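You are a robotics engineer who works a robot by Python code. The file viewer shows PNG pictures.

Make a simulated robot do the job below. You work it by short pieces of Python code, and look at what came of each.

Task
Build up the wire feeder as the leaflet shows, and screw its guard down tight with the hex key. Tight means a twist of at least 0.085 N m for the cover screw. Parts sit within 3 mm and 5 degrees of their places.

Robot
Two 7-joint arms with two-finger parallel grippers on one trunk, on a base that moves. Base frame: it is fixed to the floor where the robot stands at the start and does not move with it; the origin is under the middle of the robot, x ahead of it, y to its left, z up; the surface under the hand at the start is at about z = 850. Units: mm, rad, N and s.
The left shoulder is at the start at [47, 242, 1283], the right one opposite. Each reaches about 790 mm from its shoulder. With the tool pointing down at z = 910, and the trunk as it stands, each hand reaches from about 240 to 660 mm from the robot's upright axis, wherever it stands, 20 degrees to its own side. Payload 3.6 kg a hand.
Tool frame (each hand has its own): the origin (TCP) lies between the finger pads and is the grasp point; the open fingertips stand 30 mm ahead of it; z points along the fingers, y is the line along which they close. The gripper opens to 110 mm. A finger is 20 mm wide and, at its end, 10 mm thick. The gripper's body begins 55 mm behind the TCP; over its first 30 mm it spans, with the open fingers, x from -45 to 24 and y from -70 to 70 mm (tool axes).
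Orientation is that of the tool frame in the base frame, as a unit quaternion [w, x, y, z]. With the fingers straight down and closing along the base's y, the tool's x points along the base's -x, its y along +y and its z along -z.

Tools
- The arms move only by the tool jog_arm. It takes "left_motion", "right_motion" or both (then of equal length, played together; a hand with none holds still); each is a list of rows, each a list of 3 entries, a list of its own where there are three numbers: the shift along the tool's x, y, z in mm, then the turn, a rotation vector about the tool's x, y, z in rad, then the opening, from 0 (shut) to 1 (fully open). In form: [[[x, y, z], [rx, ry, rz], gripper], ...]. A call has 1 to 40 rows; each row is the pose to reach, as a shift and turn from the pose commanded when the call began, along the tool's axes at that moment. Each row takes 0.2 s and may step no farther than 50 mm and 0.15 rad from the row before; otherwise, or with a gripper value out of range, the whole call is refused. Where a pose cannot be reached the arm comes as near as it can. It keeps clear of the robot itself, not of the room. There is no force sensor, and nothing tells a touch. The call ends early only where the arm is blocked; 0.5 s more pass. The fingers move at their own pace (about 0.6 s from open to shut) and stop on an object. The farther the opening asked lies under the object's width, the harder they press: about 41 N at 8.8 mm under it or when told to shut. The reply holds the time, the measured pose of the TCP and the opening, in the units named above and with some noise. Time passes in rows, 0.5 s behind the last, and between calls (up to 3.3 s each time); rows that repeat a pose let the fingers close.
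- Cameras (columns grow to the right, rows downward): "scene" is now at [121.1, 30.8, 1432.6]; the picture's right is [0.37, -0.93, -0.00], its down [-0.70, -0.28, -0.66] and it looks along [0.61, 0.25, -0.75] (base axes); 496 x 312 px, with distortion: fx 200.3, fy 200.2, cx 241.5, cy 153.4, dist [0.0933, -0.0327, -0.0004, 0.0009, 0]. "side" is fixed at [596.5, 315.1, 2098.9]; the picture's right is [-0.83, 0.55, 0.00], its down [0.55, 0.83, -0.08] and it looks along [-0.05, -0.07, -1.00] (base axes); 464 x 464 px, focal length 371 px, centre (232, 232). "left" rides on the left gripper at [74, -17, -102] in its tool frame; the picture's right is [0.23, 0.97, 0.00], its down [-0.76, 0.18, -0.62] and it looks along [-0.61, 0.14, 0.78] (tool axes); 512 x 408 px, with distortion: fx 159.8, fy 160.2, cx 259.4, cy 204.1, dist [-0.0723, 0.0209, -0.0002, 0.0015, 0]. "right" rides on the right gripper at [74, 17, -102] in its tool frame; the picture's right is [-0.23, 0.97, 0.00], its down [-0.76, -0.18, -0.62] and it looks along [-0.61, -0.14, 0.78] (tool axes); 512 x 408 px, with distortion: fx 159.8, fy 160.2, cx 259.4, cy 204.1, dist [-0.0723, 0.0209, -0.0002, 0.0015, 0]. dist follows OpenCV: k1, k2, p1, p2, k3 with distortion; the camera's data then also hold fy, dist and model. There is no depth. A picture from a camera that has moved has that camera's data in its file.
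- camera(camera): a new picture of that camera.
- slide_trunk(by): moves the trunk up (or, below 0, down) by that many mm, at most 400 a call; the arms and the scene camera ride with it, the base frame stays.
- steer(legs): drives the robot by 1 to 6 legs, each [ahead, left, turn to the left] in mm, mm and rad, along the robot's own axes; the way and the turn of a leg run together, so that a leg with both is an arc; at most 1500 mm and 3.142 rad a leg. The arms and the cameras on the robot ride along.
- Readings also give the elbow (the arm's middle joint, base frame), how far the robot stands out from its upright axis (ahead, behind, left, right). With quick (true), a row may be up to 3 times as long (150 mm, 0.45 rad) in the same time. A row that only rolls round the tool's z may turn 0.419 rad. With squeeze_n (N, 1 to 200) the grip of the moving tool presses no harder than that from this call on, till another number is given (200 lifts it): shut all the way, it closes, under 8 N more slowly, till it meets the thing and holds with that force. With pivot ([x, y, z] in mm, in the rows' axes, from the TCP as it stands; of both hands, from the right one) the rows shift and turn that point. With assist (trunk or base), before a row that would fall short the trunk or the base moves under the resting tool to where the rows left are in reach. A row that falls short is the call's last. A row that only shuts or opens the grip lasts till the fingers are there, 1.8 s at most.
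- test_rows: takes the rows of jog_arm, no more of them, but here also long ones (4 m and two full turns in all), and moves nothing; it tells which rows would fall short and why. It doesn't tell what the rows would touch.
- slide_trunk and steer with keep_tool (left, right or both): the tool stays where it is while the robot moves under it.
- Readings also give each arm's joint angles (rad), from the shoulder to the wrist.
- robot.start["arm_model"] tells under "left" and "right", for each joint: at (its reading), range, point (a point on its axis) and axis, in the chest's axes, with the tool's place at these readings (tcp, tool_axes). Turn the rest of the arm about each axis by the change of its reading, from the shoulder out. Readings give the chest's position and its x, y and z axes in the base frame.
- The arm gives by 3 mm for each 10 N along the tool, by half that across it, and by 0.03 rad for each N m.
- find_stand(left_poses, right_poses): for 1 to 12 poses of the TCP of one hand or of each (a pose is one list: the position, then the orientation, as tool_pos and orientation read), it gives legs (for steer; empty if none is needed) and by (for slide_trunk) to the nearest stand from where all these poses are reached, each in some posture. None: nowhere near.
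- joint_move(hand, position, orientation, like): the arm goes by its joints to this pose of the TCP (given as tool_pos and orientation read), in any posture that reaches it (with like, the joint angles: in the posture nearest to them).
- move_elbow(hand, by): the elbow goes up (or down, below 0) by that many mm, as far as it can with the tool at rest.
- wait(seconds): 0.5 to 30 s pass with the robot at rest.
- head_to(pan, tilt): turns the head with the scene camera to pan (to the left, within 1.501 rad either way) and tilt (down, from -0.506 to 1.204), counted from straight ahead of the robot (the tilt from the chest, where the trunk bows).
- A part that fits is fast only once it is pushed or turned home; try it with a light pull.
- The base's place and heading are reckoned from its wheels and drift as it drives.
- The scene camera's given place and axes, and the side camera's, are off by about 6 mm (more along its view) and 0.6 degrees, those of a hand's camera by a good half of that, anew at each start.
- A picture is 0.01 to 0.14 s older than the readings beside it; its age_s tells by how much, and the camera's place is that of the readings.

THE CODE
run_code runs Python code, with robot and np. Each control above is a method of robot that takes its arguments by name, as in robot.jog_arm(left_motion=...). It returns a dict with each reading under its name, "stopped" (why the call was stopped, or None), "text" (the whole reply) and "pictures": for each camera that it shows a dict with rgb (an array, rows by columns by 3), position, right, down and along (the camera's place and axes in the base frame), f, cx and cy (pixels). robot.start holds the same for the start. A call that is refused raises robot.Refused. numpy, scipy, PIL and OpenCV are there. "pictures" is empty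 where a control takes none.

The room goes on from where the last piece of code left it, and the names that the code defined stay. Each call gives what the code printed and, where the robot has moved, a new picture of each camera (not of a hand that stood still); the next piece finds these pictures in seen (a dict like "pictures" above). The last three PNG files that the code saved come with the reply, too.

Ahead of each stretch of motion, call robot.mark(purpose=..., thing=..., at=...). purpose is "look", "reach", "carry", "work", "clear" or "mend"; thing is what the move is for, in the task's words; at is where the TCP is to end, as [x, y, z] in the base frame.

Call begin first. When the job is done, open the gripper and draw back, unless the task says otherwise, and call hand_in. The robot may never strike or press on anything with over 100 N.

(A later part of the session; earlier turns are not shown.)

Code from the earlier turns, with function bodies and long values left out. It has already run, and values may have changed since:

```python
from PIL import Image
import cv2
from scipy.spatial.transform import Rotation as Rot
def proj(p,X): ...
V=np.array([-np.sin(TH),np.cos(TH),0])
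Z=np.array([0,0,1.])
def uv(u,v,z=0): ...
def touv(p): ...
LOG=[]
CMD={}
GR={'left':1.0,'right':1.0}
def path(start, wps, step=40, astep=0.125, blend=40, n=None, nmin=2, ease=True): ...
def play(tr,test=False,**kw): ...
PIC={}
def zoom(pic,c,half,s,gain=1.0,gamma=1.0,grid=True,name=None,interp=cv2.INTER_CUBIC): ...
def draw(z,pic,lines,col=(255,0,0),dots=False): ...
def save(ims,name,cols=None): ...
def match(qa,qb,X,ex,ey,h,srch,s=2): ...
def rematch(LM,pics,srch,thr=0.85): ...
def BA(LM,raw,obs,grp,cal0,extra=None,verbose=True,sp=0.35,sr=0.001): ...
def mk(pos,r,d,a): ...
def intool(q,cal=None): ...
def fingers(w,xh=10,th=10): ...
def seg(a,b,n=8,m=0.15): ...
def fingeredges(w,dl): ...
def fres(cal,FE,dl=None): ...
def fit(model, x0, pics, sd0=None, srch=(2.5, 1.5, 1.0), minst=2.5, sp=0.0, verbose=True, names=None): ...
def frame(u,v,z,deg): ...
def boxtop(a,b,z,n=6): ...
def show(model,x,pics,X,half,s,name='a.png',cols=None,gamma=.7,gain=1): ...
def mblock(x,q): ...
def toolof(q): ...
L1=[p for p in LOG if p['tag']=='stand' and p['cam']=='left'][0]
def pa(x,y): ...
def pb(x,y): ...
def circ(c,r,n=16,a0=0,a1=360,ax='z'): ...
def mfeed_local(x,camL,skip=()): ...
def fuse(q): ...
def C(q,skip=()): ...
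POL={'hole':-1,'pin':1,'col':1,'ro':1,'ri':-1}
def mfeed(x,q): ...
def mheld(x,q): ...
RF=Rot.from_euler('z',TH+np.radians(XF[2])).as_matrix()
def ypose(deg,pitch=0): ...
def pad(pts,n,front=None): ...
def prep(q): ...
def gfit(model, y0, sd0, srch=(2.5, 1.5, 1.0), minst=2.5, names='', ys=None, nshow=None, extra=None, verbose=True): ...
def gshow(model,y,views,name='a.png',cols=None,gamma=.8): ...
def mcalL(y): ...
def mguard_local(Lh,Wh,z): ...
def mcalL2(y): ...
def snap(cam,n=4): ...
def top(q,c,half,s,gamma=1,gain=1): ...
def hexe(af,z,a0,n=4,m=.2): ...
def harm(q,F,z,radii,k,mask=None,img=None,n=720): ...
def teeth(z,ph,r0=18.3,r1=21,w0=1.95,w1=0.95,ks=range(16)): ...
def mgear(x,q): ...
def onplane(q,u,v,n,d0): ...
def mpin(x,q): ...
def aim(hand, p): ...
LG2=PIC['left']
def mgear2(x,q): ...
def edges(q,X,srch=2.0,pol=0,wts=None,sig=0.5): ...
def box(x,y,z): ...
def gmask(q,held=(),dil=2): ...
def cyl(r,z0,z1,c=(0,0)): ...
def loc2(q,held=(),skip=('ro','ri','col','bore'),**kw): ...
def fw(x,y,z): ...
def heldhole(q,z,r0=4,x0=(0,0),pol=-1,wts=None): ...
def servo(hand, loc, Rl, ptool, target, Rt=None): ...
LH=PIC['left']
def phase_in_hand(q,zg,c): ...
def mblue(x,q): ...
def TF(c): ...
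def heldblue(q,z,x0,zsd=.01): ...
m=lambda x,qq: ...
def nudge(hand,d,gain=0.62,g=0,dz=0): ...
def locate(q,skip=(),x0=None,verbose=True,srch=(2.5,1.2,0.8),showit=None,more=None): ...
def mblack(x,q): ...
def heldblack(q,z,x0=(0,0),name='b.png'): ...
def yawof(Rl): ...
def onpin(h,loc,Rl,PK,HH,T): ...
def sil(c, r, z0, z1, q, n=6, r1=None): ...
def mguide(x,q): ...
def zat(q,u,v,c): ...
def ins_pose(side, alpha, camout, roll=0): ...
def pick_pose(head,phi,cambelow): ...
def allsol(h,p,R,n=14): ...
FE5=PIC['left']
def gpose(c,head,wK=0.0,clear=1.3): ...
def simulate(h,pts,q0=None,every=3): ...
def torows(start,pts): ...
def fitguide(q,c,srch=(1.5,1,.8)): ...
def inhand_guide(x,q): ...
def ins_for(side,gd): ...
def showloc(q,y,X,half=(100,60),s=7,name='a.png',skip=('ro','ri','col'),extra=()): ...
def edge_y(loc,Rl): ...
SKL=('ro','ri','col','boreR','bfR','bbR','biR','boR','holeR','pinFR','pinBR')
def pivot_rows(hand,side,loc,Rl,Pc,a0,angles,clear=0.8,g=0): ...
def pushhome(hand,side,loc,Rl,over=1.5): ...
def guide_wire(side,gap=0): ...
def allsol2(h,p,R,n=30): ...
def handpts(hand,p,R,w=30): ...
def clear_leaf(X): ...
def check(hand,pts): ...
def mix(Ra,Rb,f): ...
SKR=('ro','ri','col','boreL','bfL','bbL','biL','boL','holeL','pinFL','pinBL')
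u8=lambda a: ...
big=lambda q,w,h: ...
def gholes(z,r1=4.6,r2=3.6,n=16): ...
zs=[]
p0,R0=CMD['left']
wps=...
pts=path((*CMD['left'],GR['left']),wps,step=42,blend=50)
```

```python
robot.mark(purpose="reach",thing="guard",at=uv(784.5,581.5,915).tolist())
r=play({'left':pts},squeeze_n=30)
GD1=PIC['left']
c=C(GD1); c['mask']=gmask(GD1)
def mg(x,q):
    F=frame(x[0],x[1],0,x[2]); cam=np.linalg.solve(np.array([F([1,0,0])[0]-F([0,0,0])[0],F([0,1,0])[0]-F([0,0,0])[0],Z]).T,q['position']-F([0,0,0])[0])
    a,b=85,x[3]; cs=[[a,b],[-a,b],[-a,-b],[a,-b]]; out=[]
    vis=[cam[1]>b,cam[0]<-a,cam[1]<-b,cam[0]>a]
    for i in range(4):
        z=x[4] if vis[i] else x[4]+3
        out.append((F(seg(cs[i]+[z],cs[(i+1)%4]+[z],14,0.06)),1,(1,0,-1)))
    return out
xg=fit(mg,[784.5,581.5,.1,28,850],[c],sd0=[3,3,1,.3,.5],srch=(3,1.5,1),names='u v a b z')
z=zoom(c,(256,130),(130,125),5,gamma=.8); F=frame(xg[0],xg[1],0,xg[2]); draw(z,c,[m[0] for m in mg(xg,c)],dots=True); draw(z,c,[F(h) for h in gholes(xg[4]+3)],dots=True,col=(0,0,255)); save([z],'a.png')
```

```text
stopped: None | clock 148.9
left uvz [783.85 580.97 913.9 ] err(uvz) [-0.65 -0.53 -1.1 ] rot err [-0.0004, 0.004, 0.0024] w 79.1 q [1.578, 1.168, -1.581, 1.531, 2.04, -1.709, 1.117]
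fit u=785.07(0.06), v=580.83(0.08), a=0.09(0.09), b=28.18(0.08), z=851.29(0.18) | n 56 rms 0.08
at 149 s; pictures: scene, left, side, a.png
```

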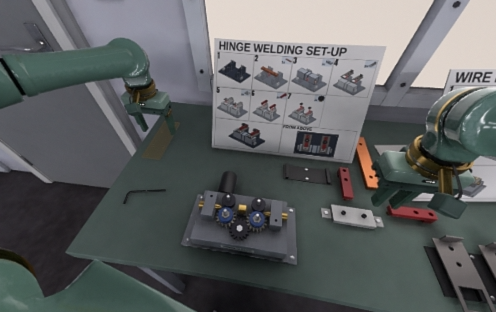

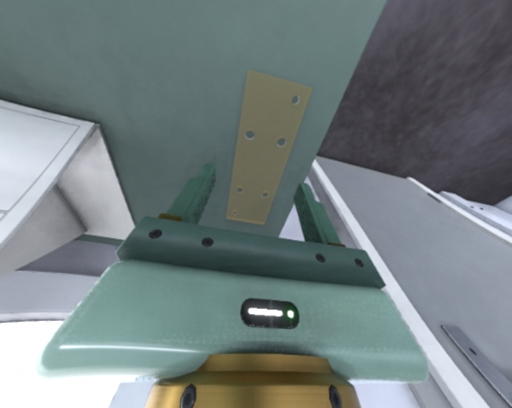

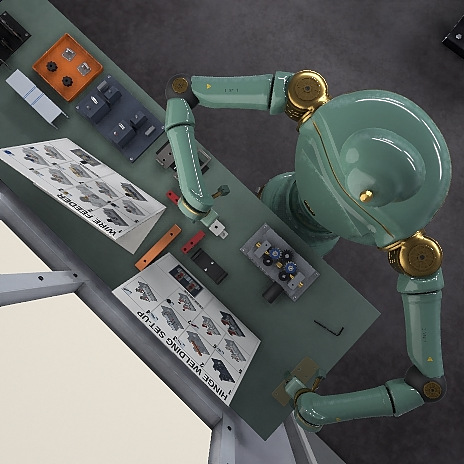

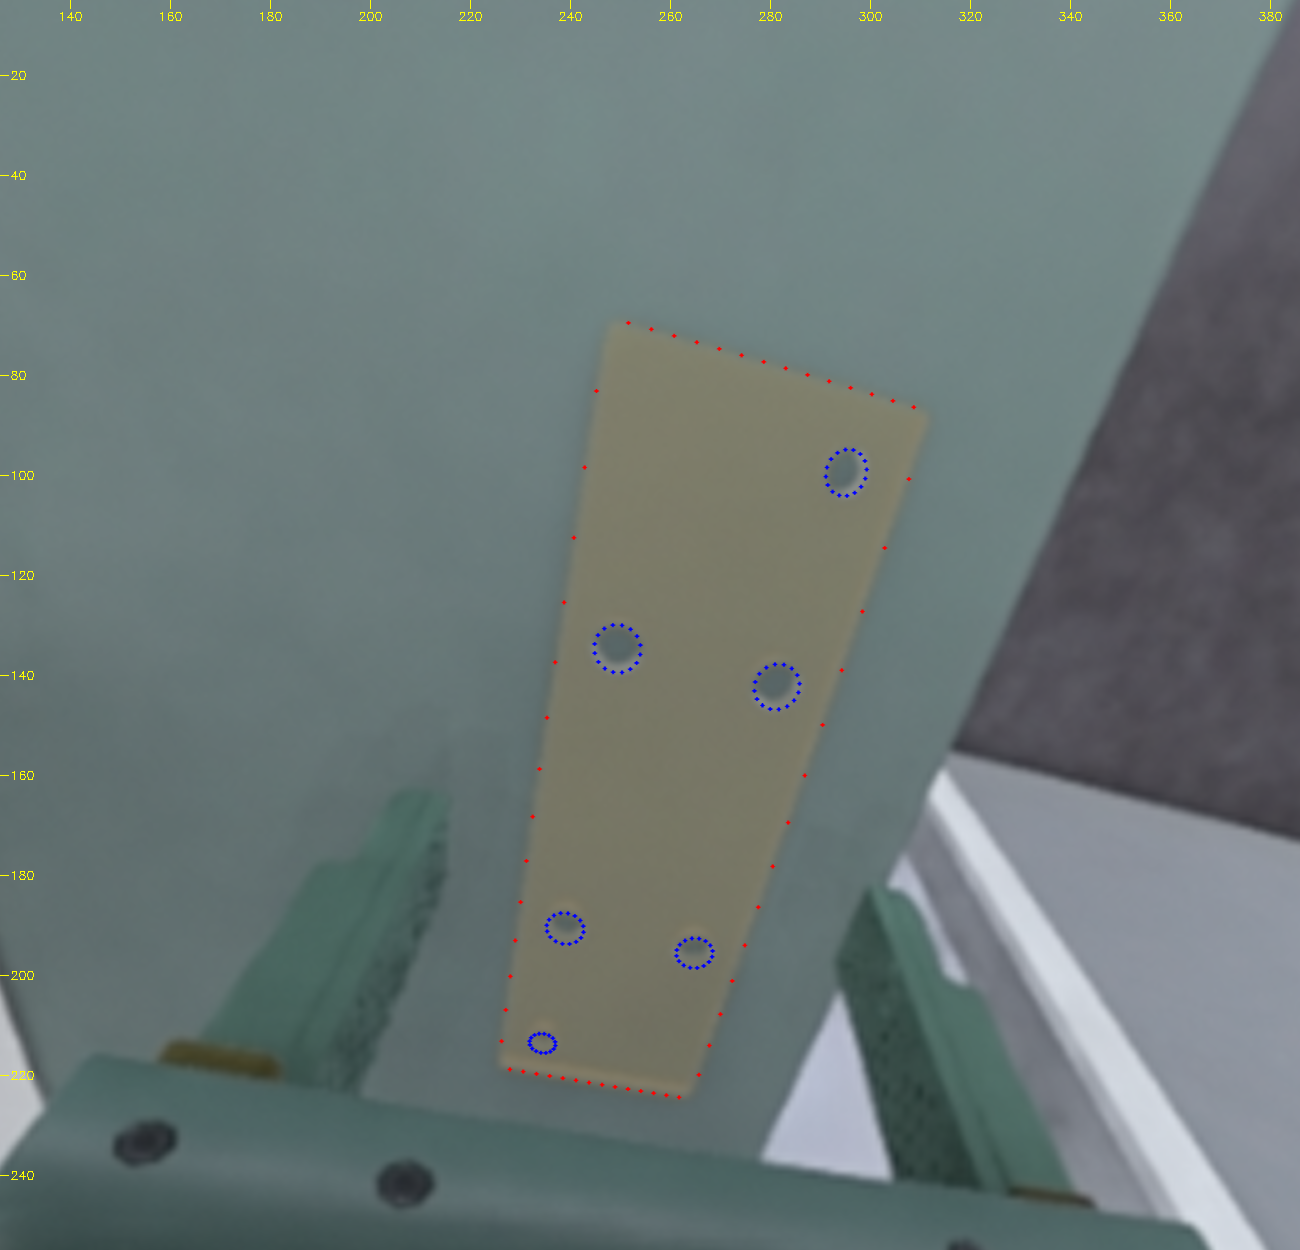

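```python
tgt=aim('left',uv(xg[0],xg[1],880.6)); print(touv(tgt))
robot.mark(purpose="reach",thing="guard",at=uv(xg[0],xg[1],880.6).tolist())
Rg=ypose(0.1)
pts=[(tgt+Z*18,Rg,0.68),(tgt+Z*6,Rg,0.63),(tgt+Z*1,Rg,0.6),(tgt,Rg,0.6),(tgt,Rg,0.0),(tgt,Rg,0.0)]
r=play({'left':pts},squeeze_n=30)
GD2=PIC['left']
def held_guard(q,x0=(0,0,0,26,0,0),name='a.png',sd=(3,1,2,1.5,1,1)):
    t=intool(q); t['mask']=gmask(q)
    def Fg(x):
        Rr=Rot.from_euler('zyx',[x[2],x[4],x[5]],degrees=True).as_matrix()@np.diag([-1,1,-1]); o=np.array([x[0],x[1],x[3]])
        return lambda P:np.atleast_2d(np.array(P,float))@Rr.T+o
    def m(x,qq):
        F=Fg(x); a,b=85,28.1; cs=[[a,b],[-a,b],[-a,-b],[a,-b]]
        return [(F(seg(cs[i]+[0],cs[(i+1)%4]+[0],20,0.04)),1,(1,0,-1)) for i in range(4)]
    x=fit(m,x0,[t],sd0=sd,srch=(3,1.5,1),names='x y a z ry rx'); F=Fg(x)
    z=zoom(t,(256,130),(130,125),5,gamma=.8); draw(z,t,[e[0] for e in m(x,t)],dots=True); draw(z,t,[F(h) for h in gholes(0)],dots=True,col=(0,0,255)); save([z],name)
    return x,F
xh,Fh=held_guard(GD2)
```

```text
[785.02 582.3  881.88]
stopped: None | clock 151.1
left uvz [784.96 582.67 881.3 ] err(uvz) [-0.06  0.37 -0.58] rot err [0.0038, 0.0024, -0.0013] w 55.3 q [1.506, 1.145, -1.583, 1.492, 1.974, -1.614, 1.066]
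fit x=0.89(0.05), y=-0.08(0.11), a=-0.05(0.07), z=27.79(0.40), ry=0.17(0.32), rx=-0.04(0.94) | n 45 rms 0.06
at 151 s; pictures: scene, left, side, a.png
```

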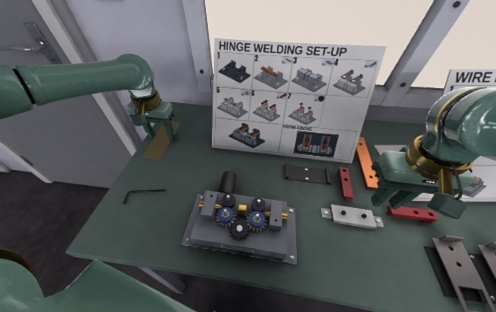

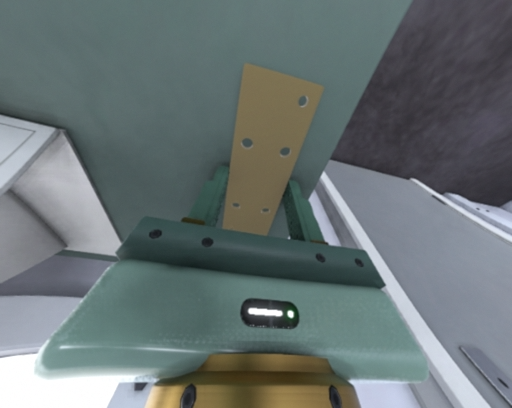

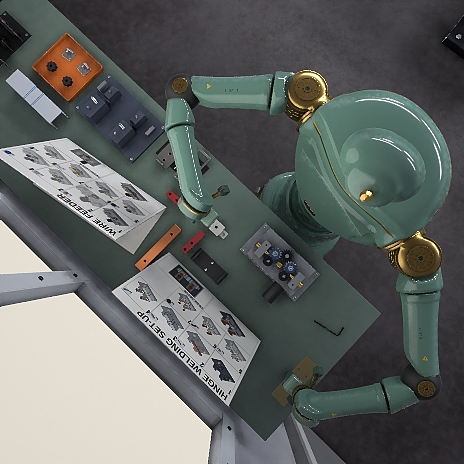

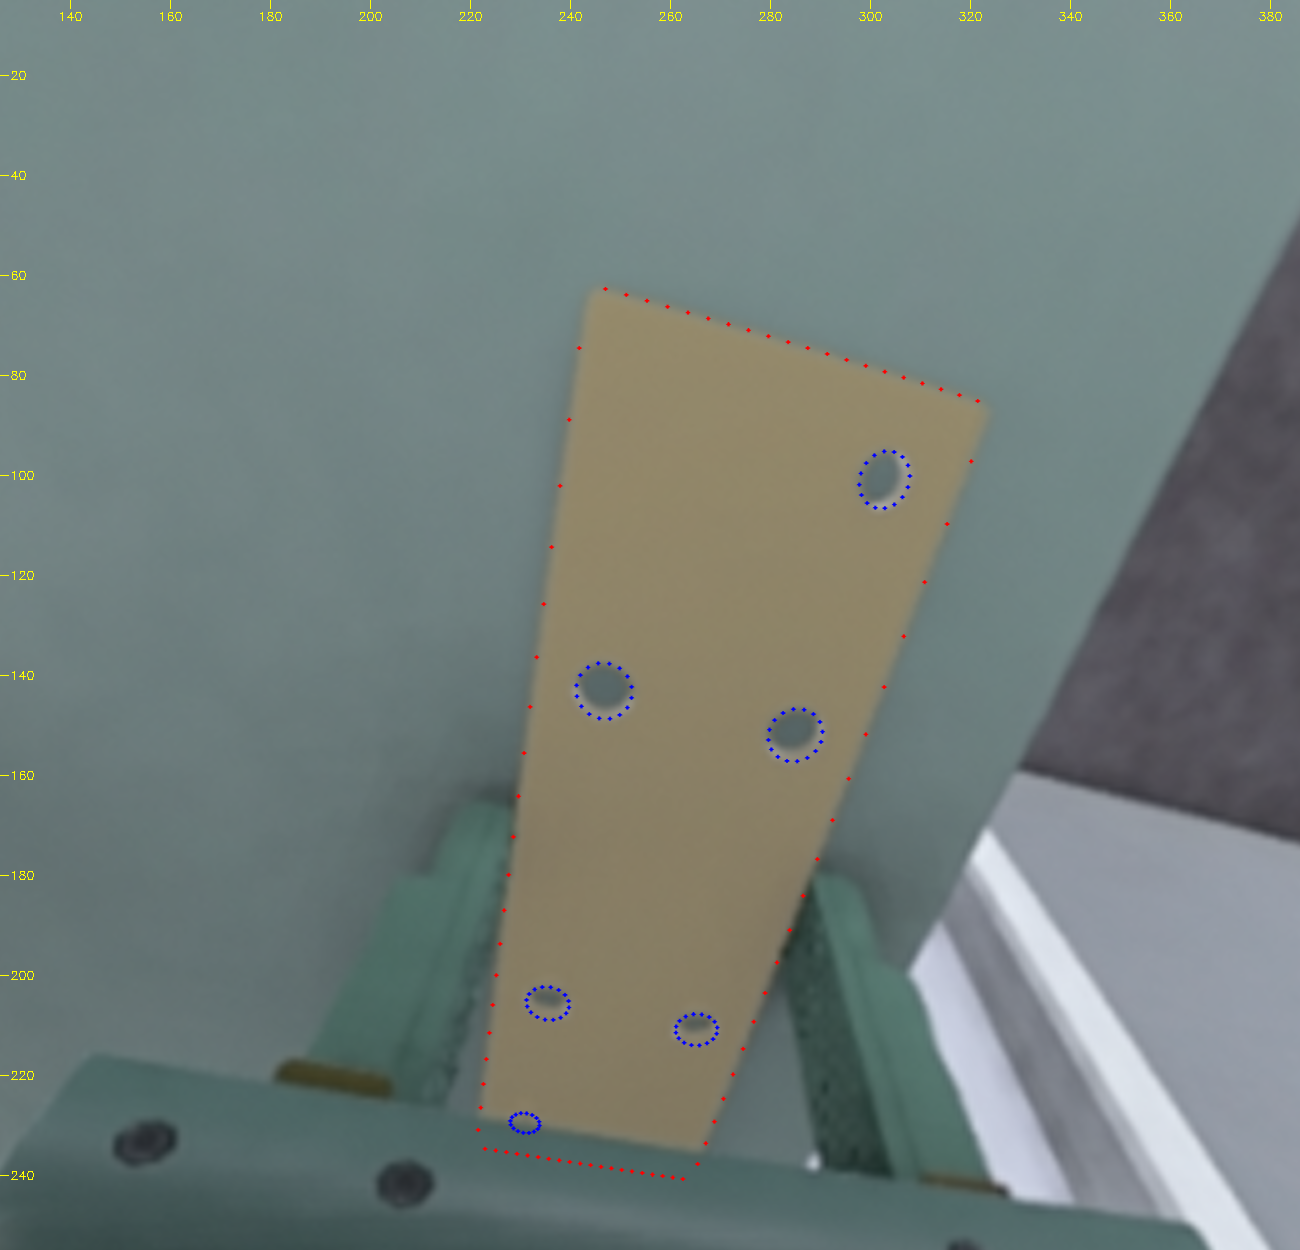

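```python
p0,R0=CMD['left']
Rf=ypose(-90+0.0)
goal=uv(552.6,280.8-0.9,966)
wps=[(p0+Z*70,R0,0),(uv(700,535,985),ypose(-20),0),(uv(600,380,990),ypose(-70),0),(goal+Z*22,Rf,0),(goal,Rf,0)]
pts=path((*CMD['left'],0),wps,step=36,blend=50)
pts=[(p0+Z*4,R0,0)]+pts
print(len(pts)); check('left',pts); t=play({'left':pts},test=True)
if 'every row' in t['text']:
    robot.mark(purpose="carry",thing="guard",at=goal.tolist())
    r=play({'left':pts},squeeze_n=30)
    GD3=PIC['left']
    xh,Fh=held_guard(GD3,x0=xh)
```

```text
19
leaflet [98, 98, 97, 88, 78, 99, 115, 112, 119, 128, 139, 151, 163, 177, 191, 204, 217, 216, 211]
lowest [856, 869, 901, 924, 937, 947, 953, 956, 957, 957, 958, 959, 959, 960, 959, 959, 958, 946, 936] max u 833
every row is in reach
stopped: None | clock 155.3
left uvz [550.57 279.13 966.2 ] err(uvz) [-2.03 -0.77  0.2 ] rot err [-0.0012, -0.0016, -0.0038] w 55.3 q [1.656, 0.567, -1.569, 2.29, 2.124, -1.927, 1.0]
fit x=0.91(0.05), y=-0.12(0.12), a=-0.06(0.08), z=28.10(0.40), ry=0.42(0.32), rx=0.00(0.95) | n 42 rms 0.16
at 155 s; pictures: scene, left, side, a.png
```

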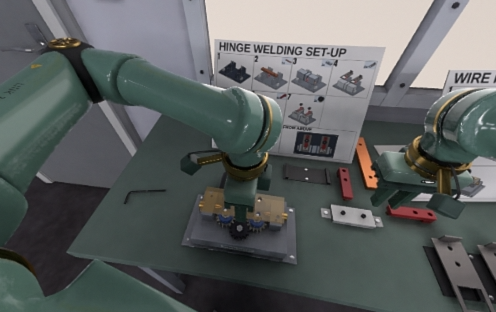

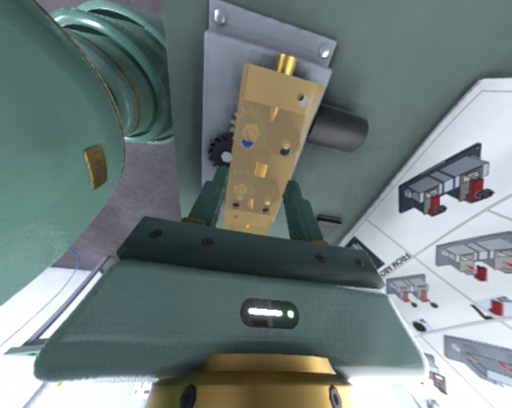

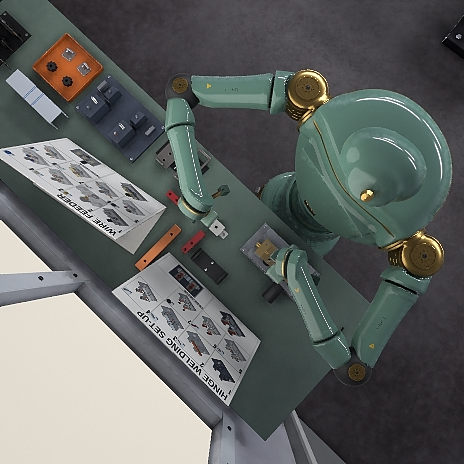

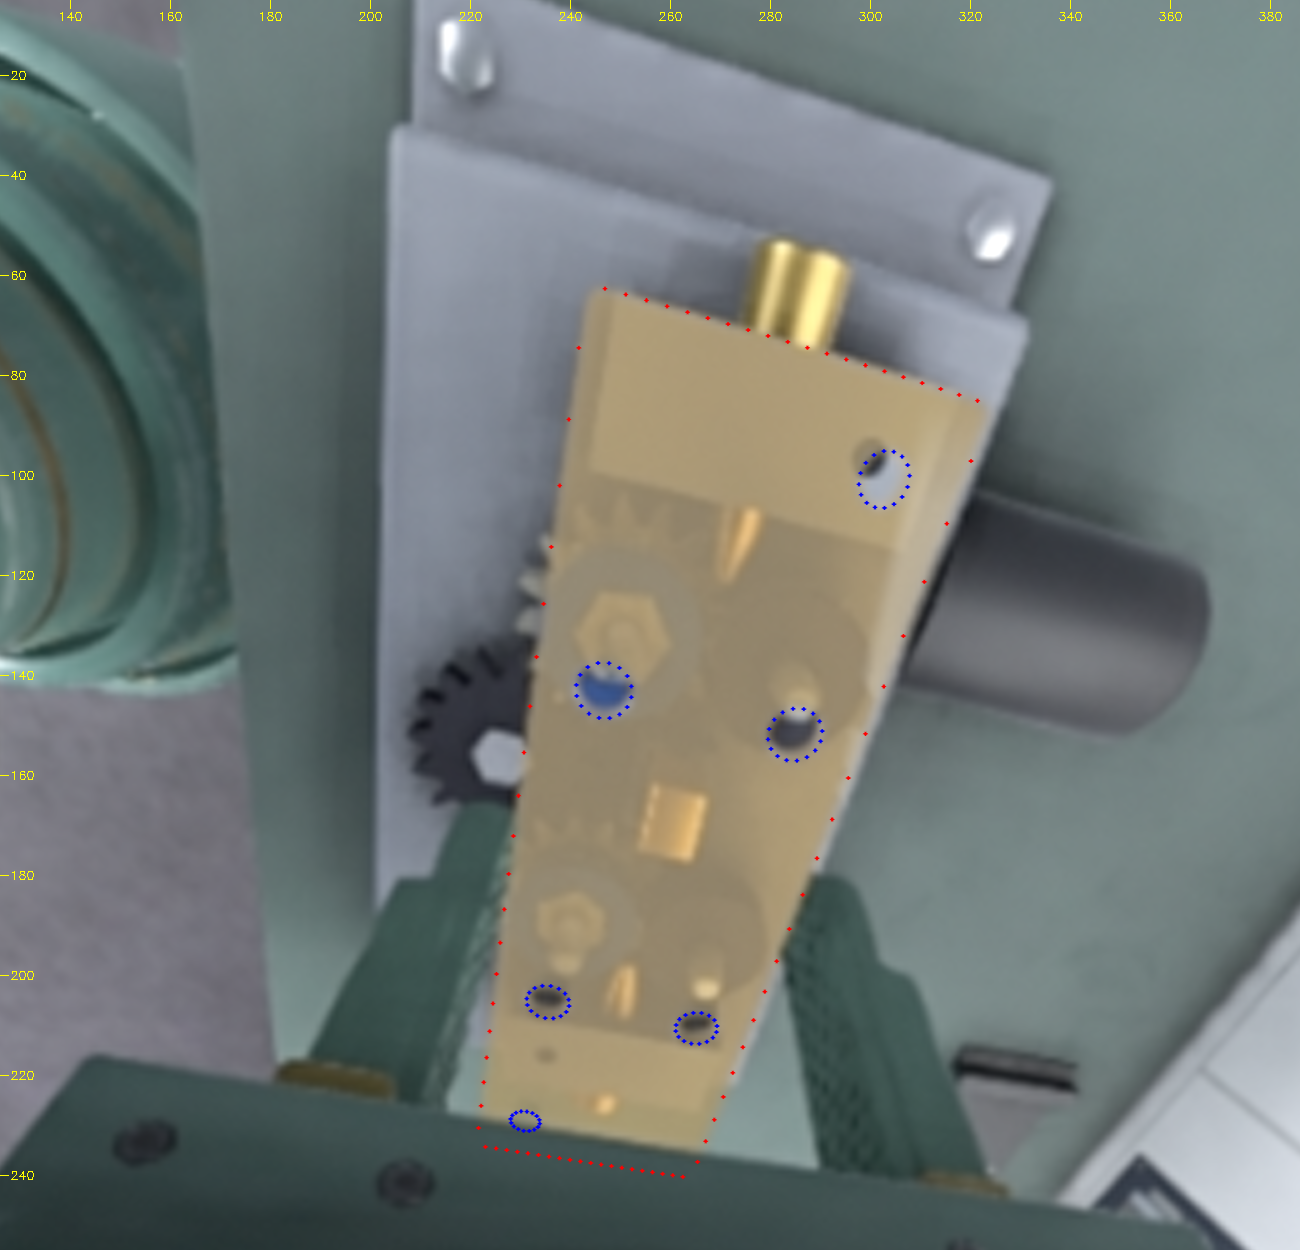

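```python
print(SKL,SKR,POL)
def guardmask(q,Fh,w=3):
    m=gmask(q); t=intool(q)
    for zz in(0,-3.5):
        a,b=85,28.1; cs=[[a,b,zz],[-a,b,zz],[-a,-b,zz],[a,-b,zz]]
        for i in range(4): cv2.polylines(m,[np.round(proj(t,Fh(seg(cs[i],cs[(i+1)%4],20,0)))).astype(np.int32)],False,1,w)
        for h in gholes(zz): cv2.polylines(m,[np.round(proj(t,Fh(h))).astype(np.int32)],True,1,2)
    return m
q=dict(GD3); q['mask']=guardmask(GD3,Fh)
loc,Rl,y=locate(q,('ro','ri','col','bore'),x0=[552.3,280.8,0.0,-0.4])
print('guard centre',loc+Rl@np.array([xh[0],xh[1],xh[3]]))
showloc(GD3,y,[0,20,915],half=(85,125),s=6)
```

```text
('ro', 'ri', 'col', 'boreR', 'bfR', 'bbR', 'biR', 'boR', 'holeR', 'pinFR', 'pinBR') ('ro', 'ri', 'col', 'boreL', 'bfL', 'bbL', 'biL', 'boL', 'holeL', 'pinFL', 'pinBL') {'hole': -1, 'pin': 1, 'col': 1, 'ro': 1, 'ri': -1}
fit u=552.83(0.08), v=280.75(0.09), a=0.01(0.06), dz=-0.85(0.17) | n 83 rms 0.14 
  tool in feeder frame [ -2.31  -2.32 966.93] tilt [ 1.23 -1.76] yaw -90.22
guard centre [ -2.39  -1.45 938.83]
at 155 s; pictures: a.png
```

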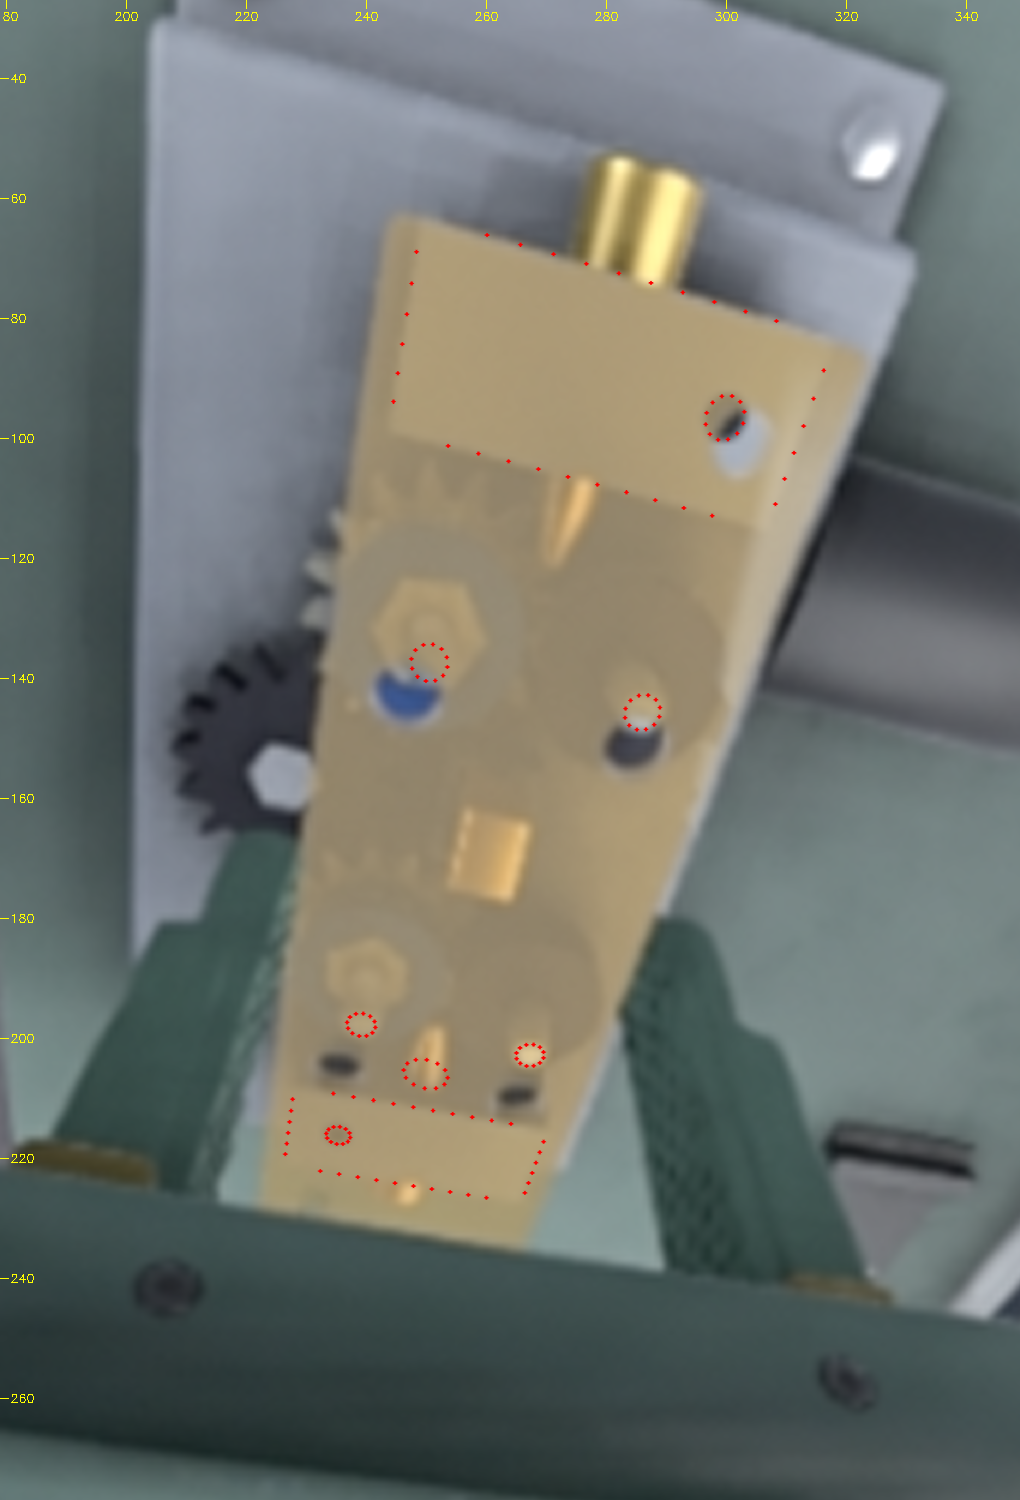

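```python
pg=[0.9,-0.1,27.9]
Rt=RF.T@ypose(-90+0.13+0.0)  # nominal
Rt=Rot.from_euler('z',-90,degrees=True).as_matrix()@np.diag([-1,1,-1.])
cen=loc+Rl@pg
p,R=servo('left',loc,Rl,pg,[cen[0]*0.3,cen[1]*0.3,931.8],Rt)
robot.mark(purpose="carry",thing="guard",at=fw(0,-0.9,947.5).tolist())
r=play({'left':[((p+CMD['left'][0])/2,R,0),(p,R,0)]})
def gloc(q,y):
    q=dict(q); q['mask']=guardmask(q,Fh)
    loc,Rl,y=locate(q,('ro','ri','col','bore'),x0=y); print('guard centre',loc+Rl@pg); return loc,Rl,y
loc,Rl,y=gloc(PIC['left'],y)
showloc(PIC['left'],y,[0,20,915],half=(70,90),s=7)
```

```text
move by [ 1.7   0.98 -7.23] turn [1.76 1.23 3.83]
stopped: None | clock 156.1
left uvz [553.33 280.45 959.2 ] err(uvz) [-0.97 -0.43  0.43] rot err [-0.0027, -0.0032, 0.0024] w 55.3 q [1.635, 0.574, -1.576, 2.283, 2.098, -1.922, 0.991]
fit u=552.91(0.10), v=280.73(0.09), a=0.06(0.07), dz=-0.72(0.18) | n 61 rms 0.16 
  tool in feeder frame [  0.77  -0.75 959.69] tilt [ 0.81 -1.13] yaw -89.69
guard centre [  0.68   0.12 931.79]
at 156 s; pictures: scene, left, side, a.png
```

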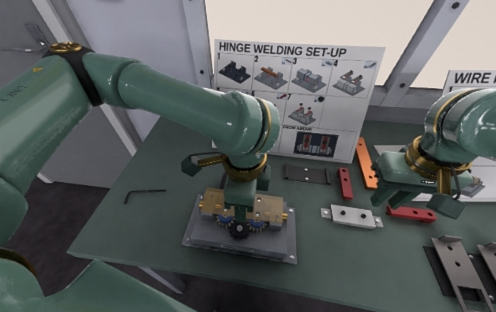

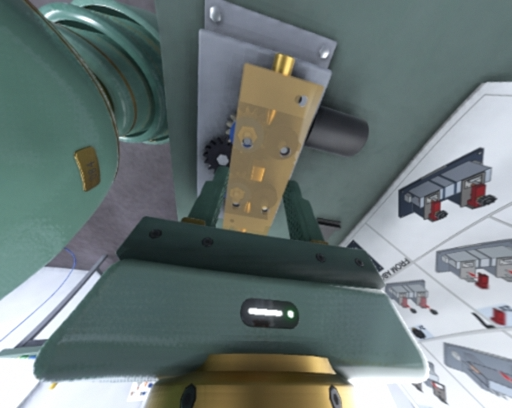

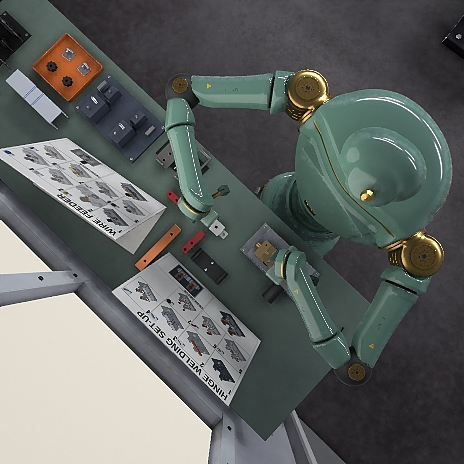

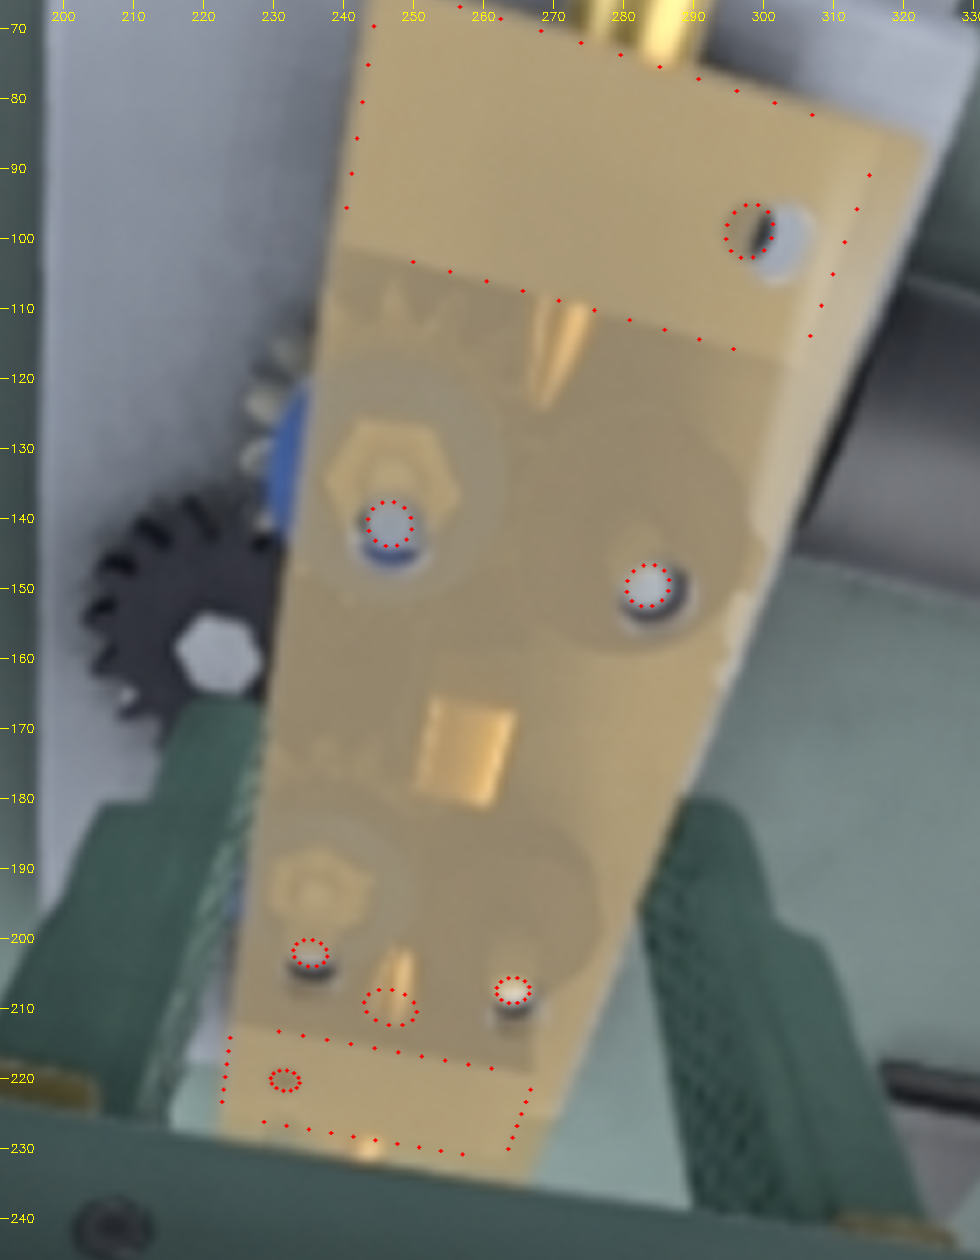

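```python
p0,R0=CMD['left']
Rn=Rot.from_euler('z',-0.15,degrees=True).as_matrix()@R0
d=RF@np.array([-0.35,0,0])
pts=[(p0+d+Z*dz,Rn,0) for dz in(-2,-5,-8,-10.5,-11.8)]
r=play({'left':pts})
loc,Rl,y=gloc(PIC['left'],y)
xh2,Fh2=held_guard(PIC['left'],x0=xh,name='b.png')
showloc(PIC['left'],y,[0,20,915],half=(70,90),s=7)
```

```text
stopped: None | clock 157.4
left uvz [552.6  281.74 948.6 ] err(uvz) [-1.35  0.86  1.63] rot err [-0.0018, 0.0012, 0.0022] w 55.3 q [1.606, 0.576, -1.587, 2.276, 2.059, -1.915, 0.977]
fit u=552.07(0.15), v=281.20(0.09), a=0.05(0.08), dz=-0.62(0.18) | n 36 rms 0.12 
  tool in feeder frame [  0.64  -0.38 948.7 ] tilt [-3.37 -0.79] yaw -89.83
guard centre [  0.44   0.5  920.8 ]
fit x=0.87(0.05), y=-0.10(0.11), a=-0.04(0.07), z=27.98(0.39), ry=0.53(0.31), rx=-0.17(0.96) | n 42 rms 0.11
at 157 s; pictures: scene, left, side, b.png, a.png
```

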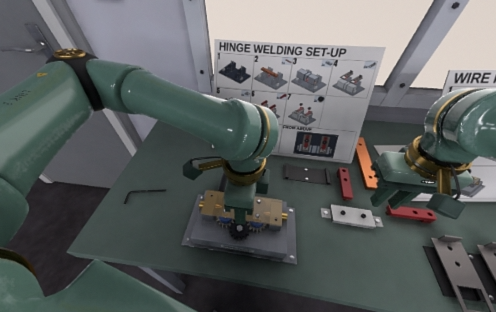

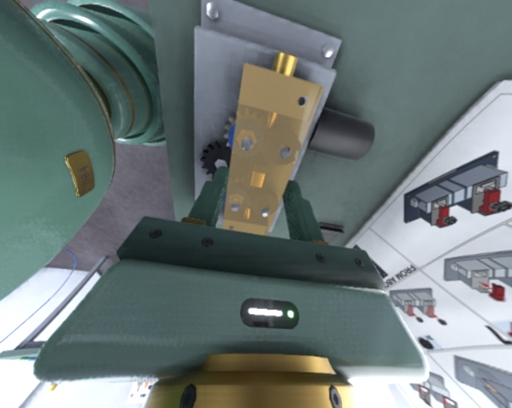

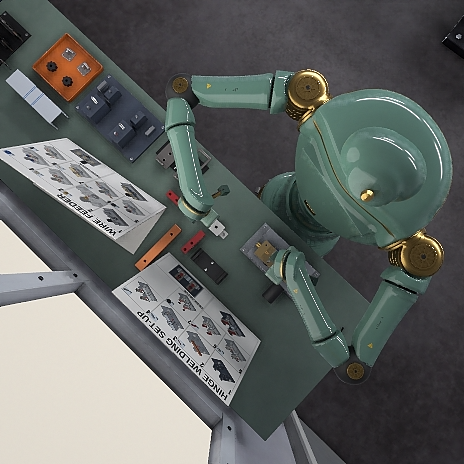

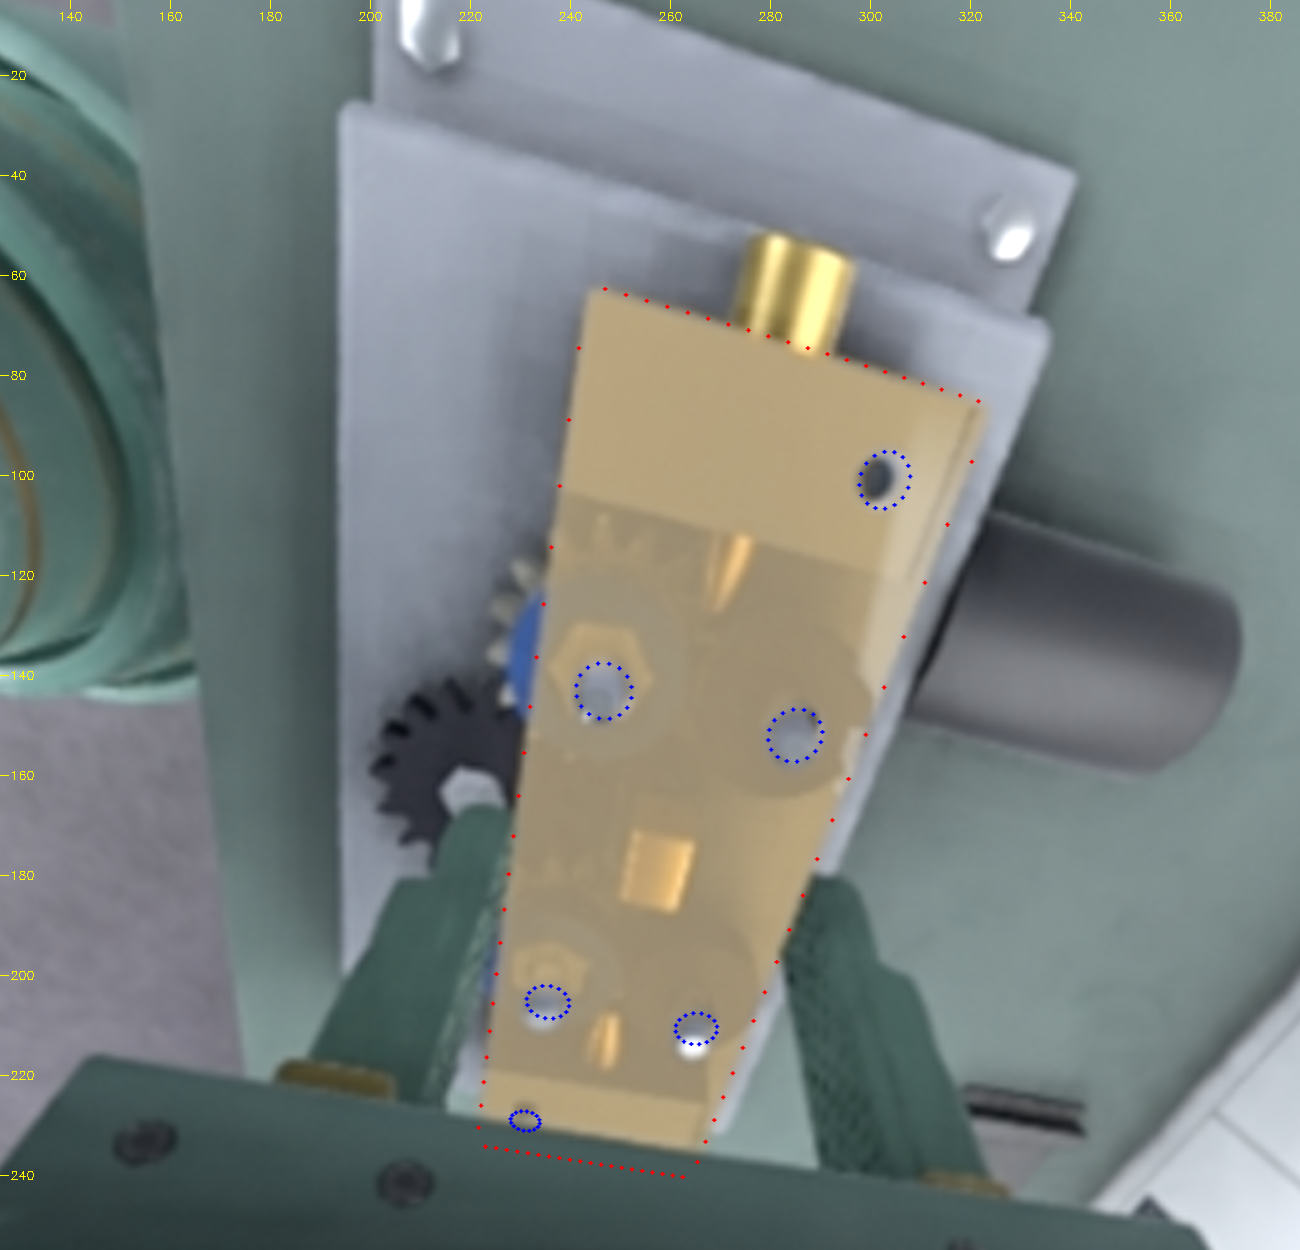

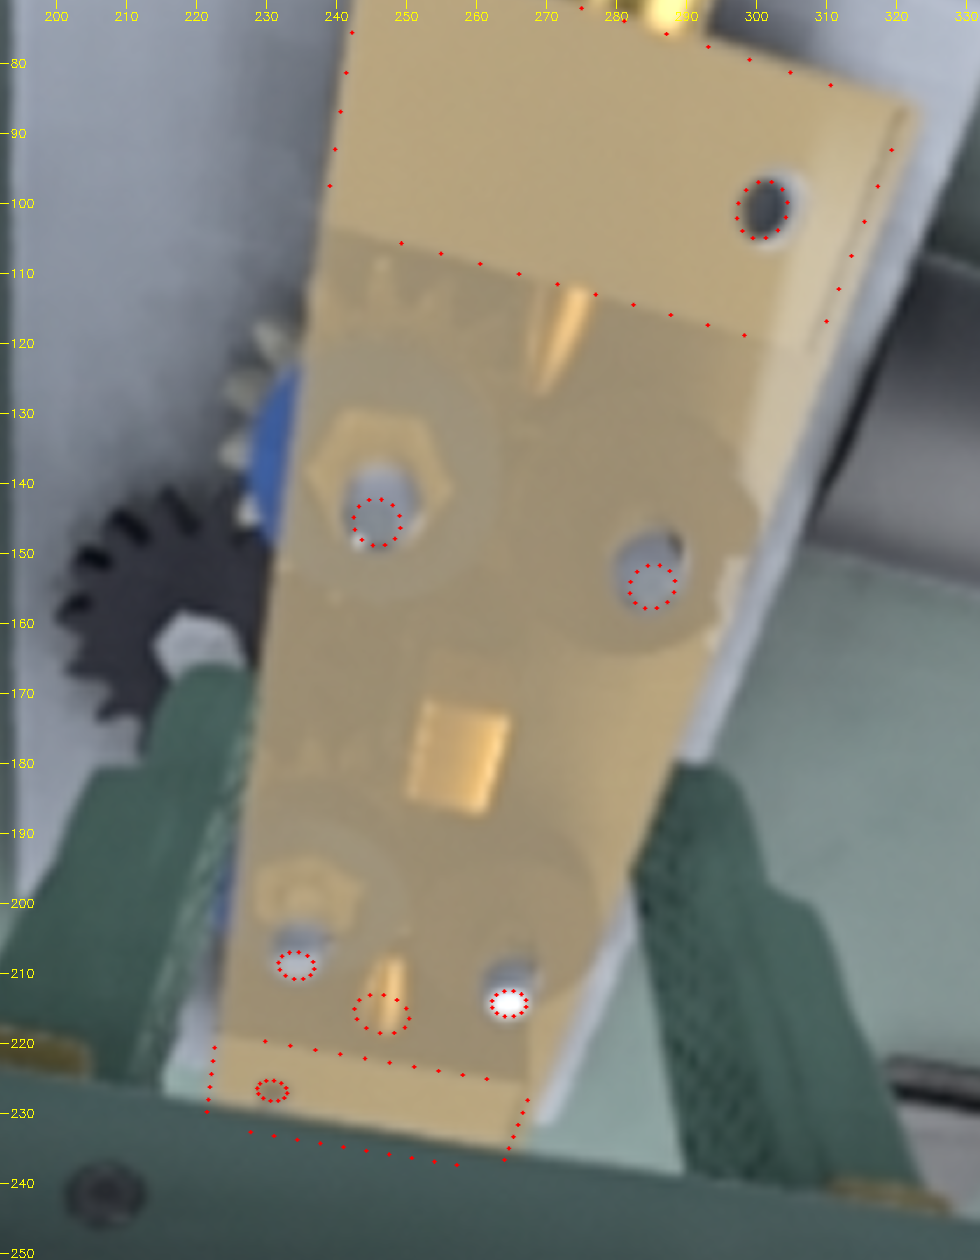

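```python
K=uv(580,545,852)
cand=[]
for i,q in enumerate(LOG):
    if q.get('cam')=='left' and q.get('tool') is not None:
        c=C(q); d=K-c['position']
        if d@c['along']>50:
            pp=proj(c,K)[0]
            if 30<pp[0]<480 and 20<pp[1]<215: cand.append((round(np.linalg.norm(d)),i,pp.round().tolist()))
print(sorted(cand)[:12])
ims=[]
for q in [L1,FE5]+[LOG[i] for _,i,_ in sorted(cand)[:4]]:
    try: ims.append(top(C(q),(580,545,852),65,4.5,gamma=.7,gain=1.3))
    except Exception as e: print(e)
save(ims,'a.png',3)
RS=snap('right'); c=C(RS)
z=zoom(c,proj(c,uv(600,35,875))[0],(60,32),14,gamma=.6); save([z],'b.png')
```

```text
[(262, 61, [257.0, 37.0]), (274, 37, [353.0, 39.0]), (284, 70, [231.0, 190.0]), (296, 34, [480.0, 23.0]), (303, 30, [401.0, 73.0]), (305, 33, [464.0, 30.0]), (305, 71, [232.0, 197.0]), (315, 72, [231.0, 199.0]), (375, 25, [478.0, 127.0])]
at 157 s; pictures: a.png, b.png
```

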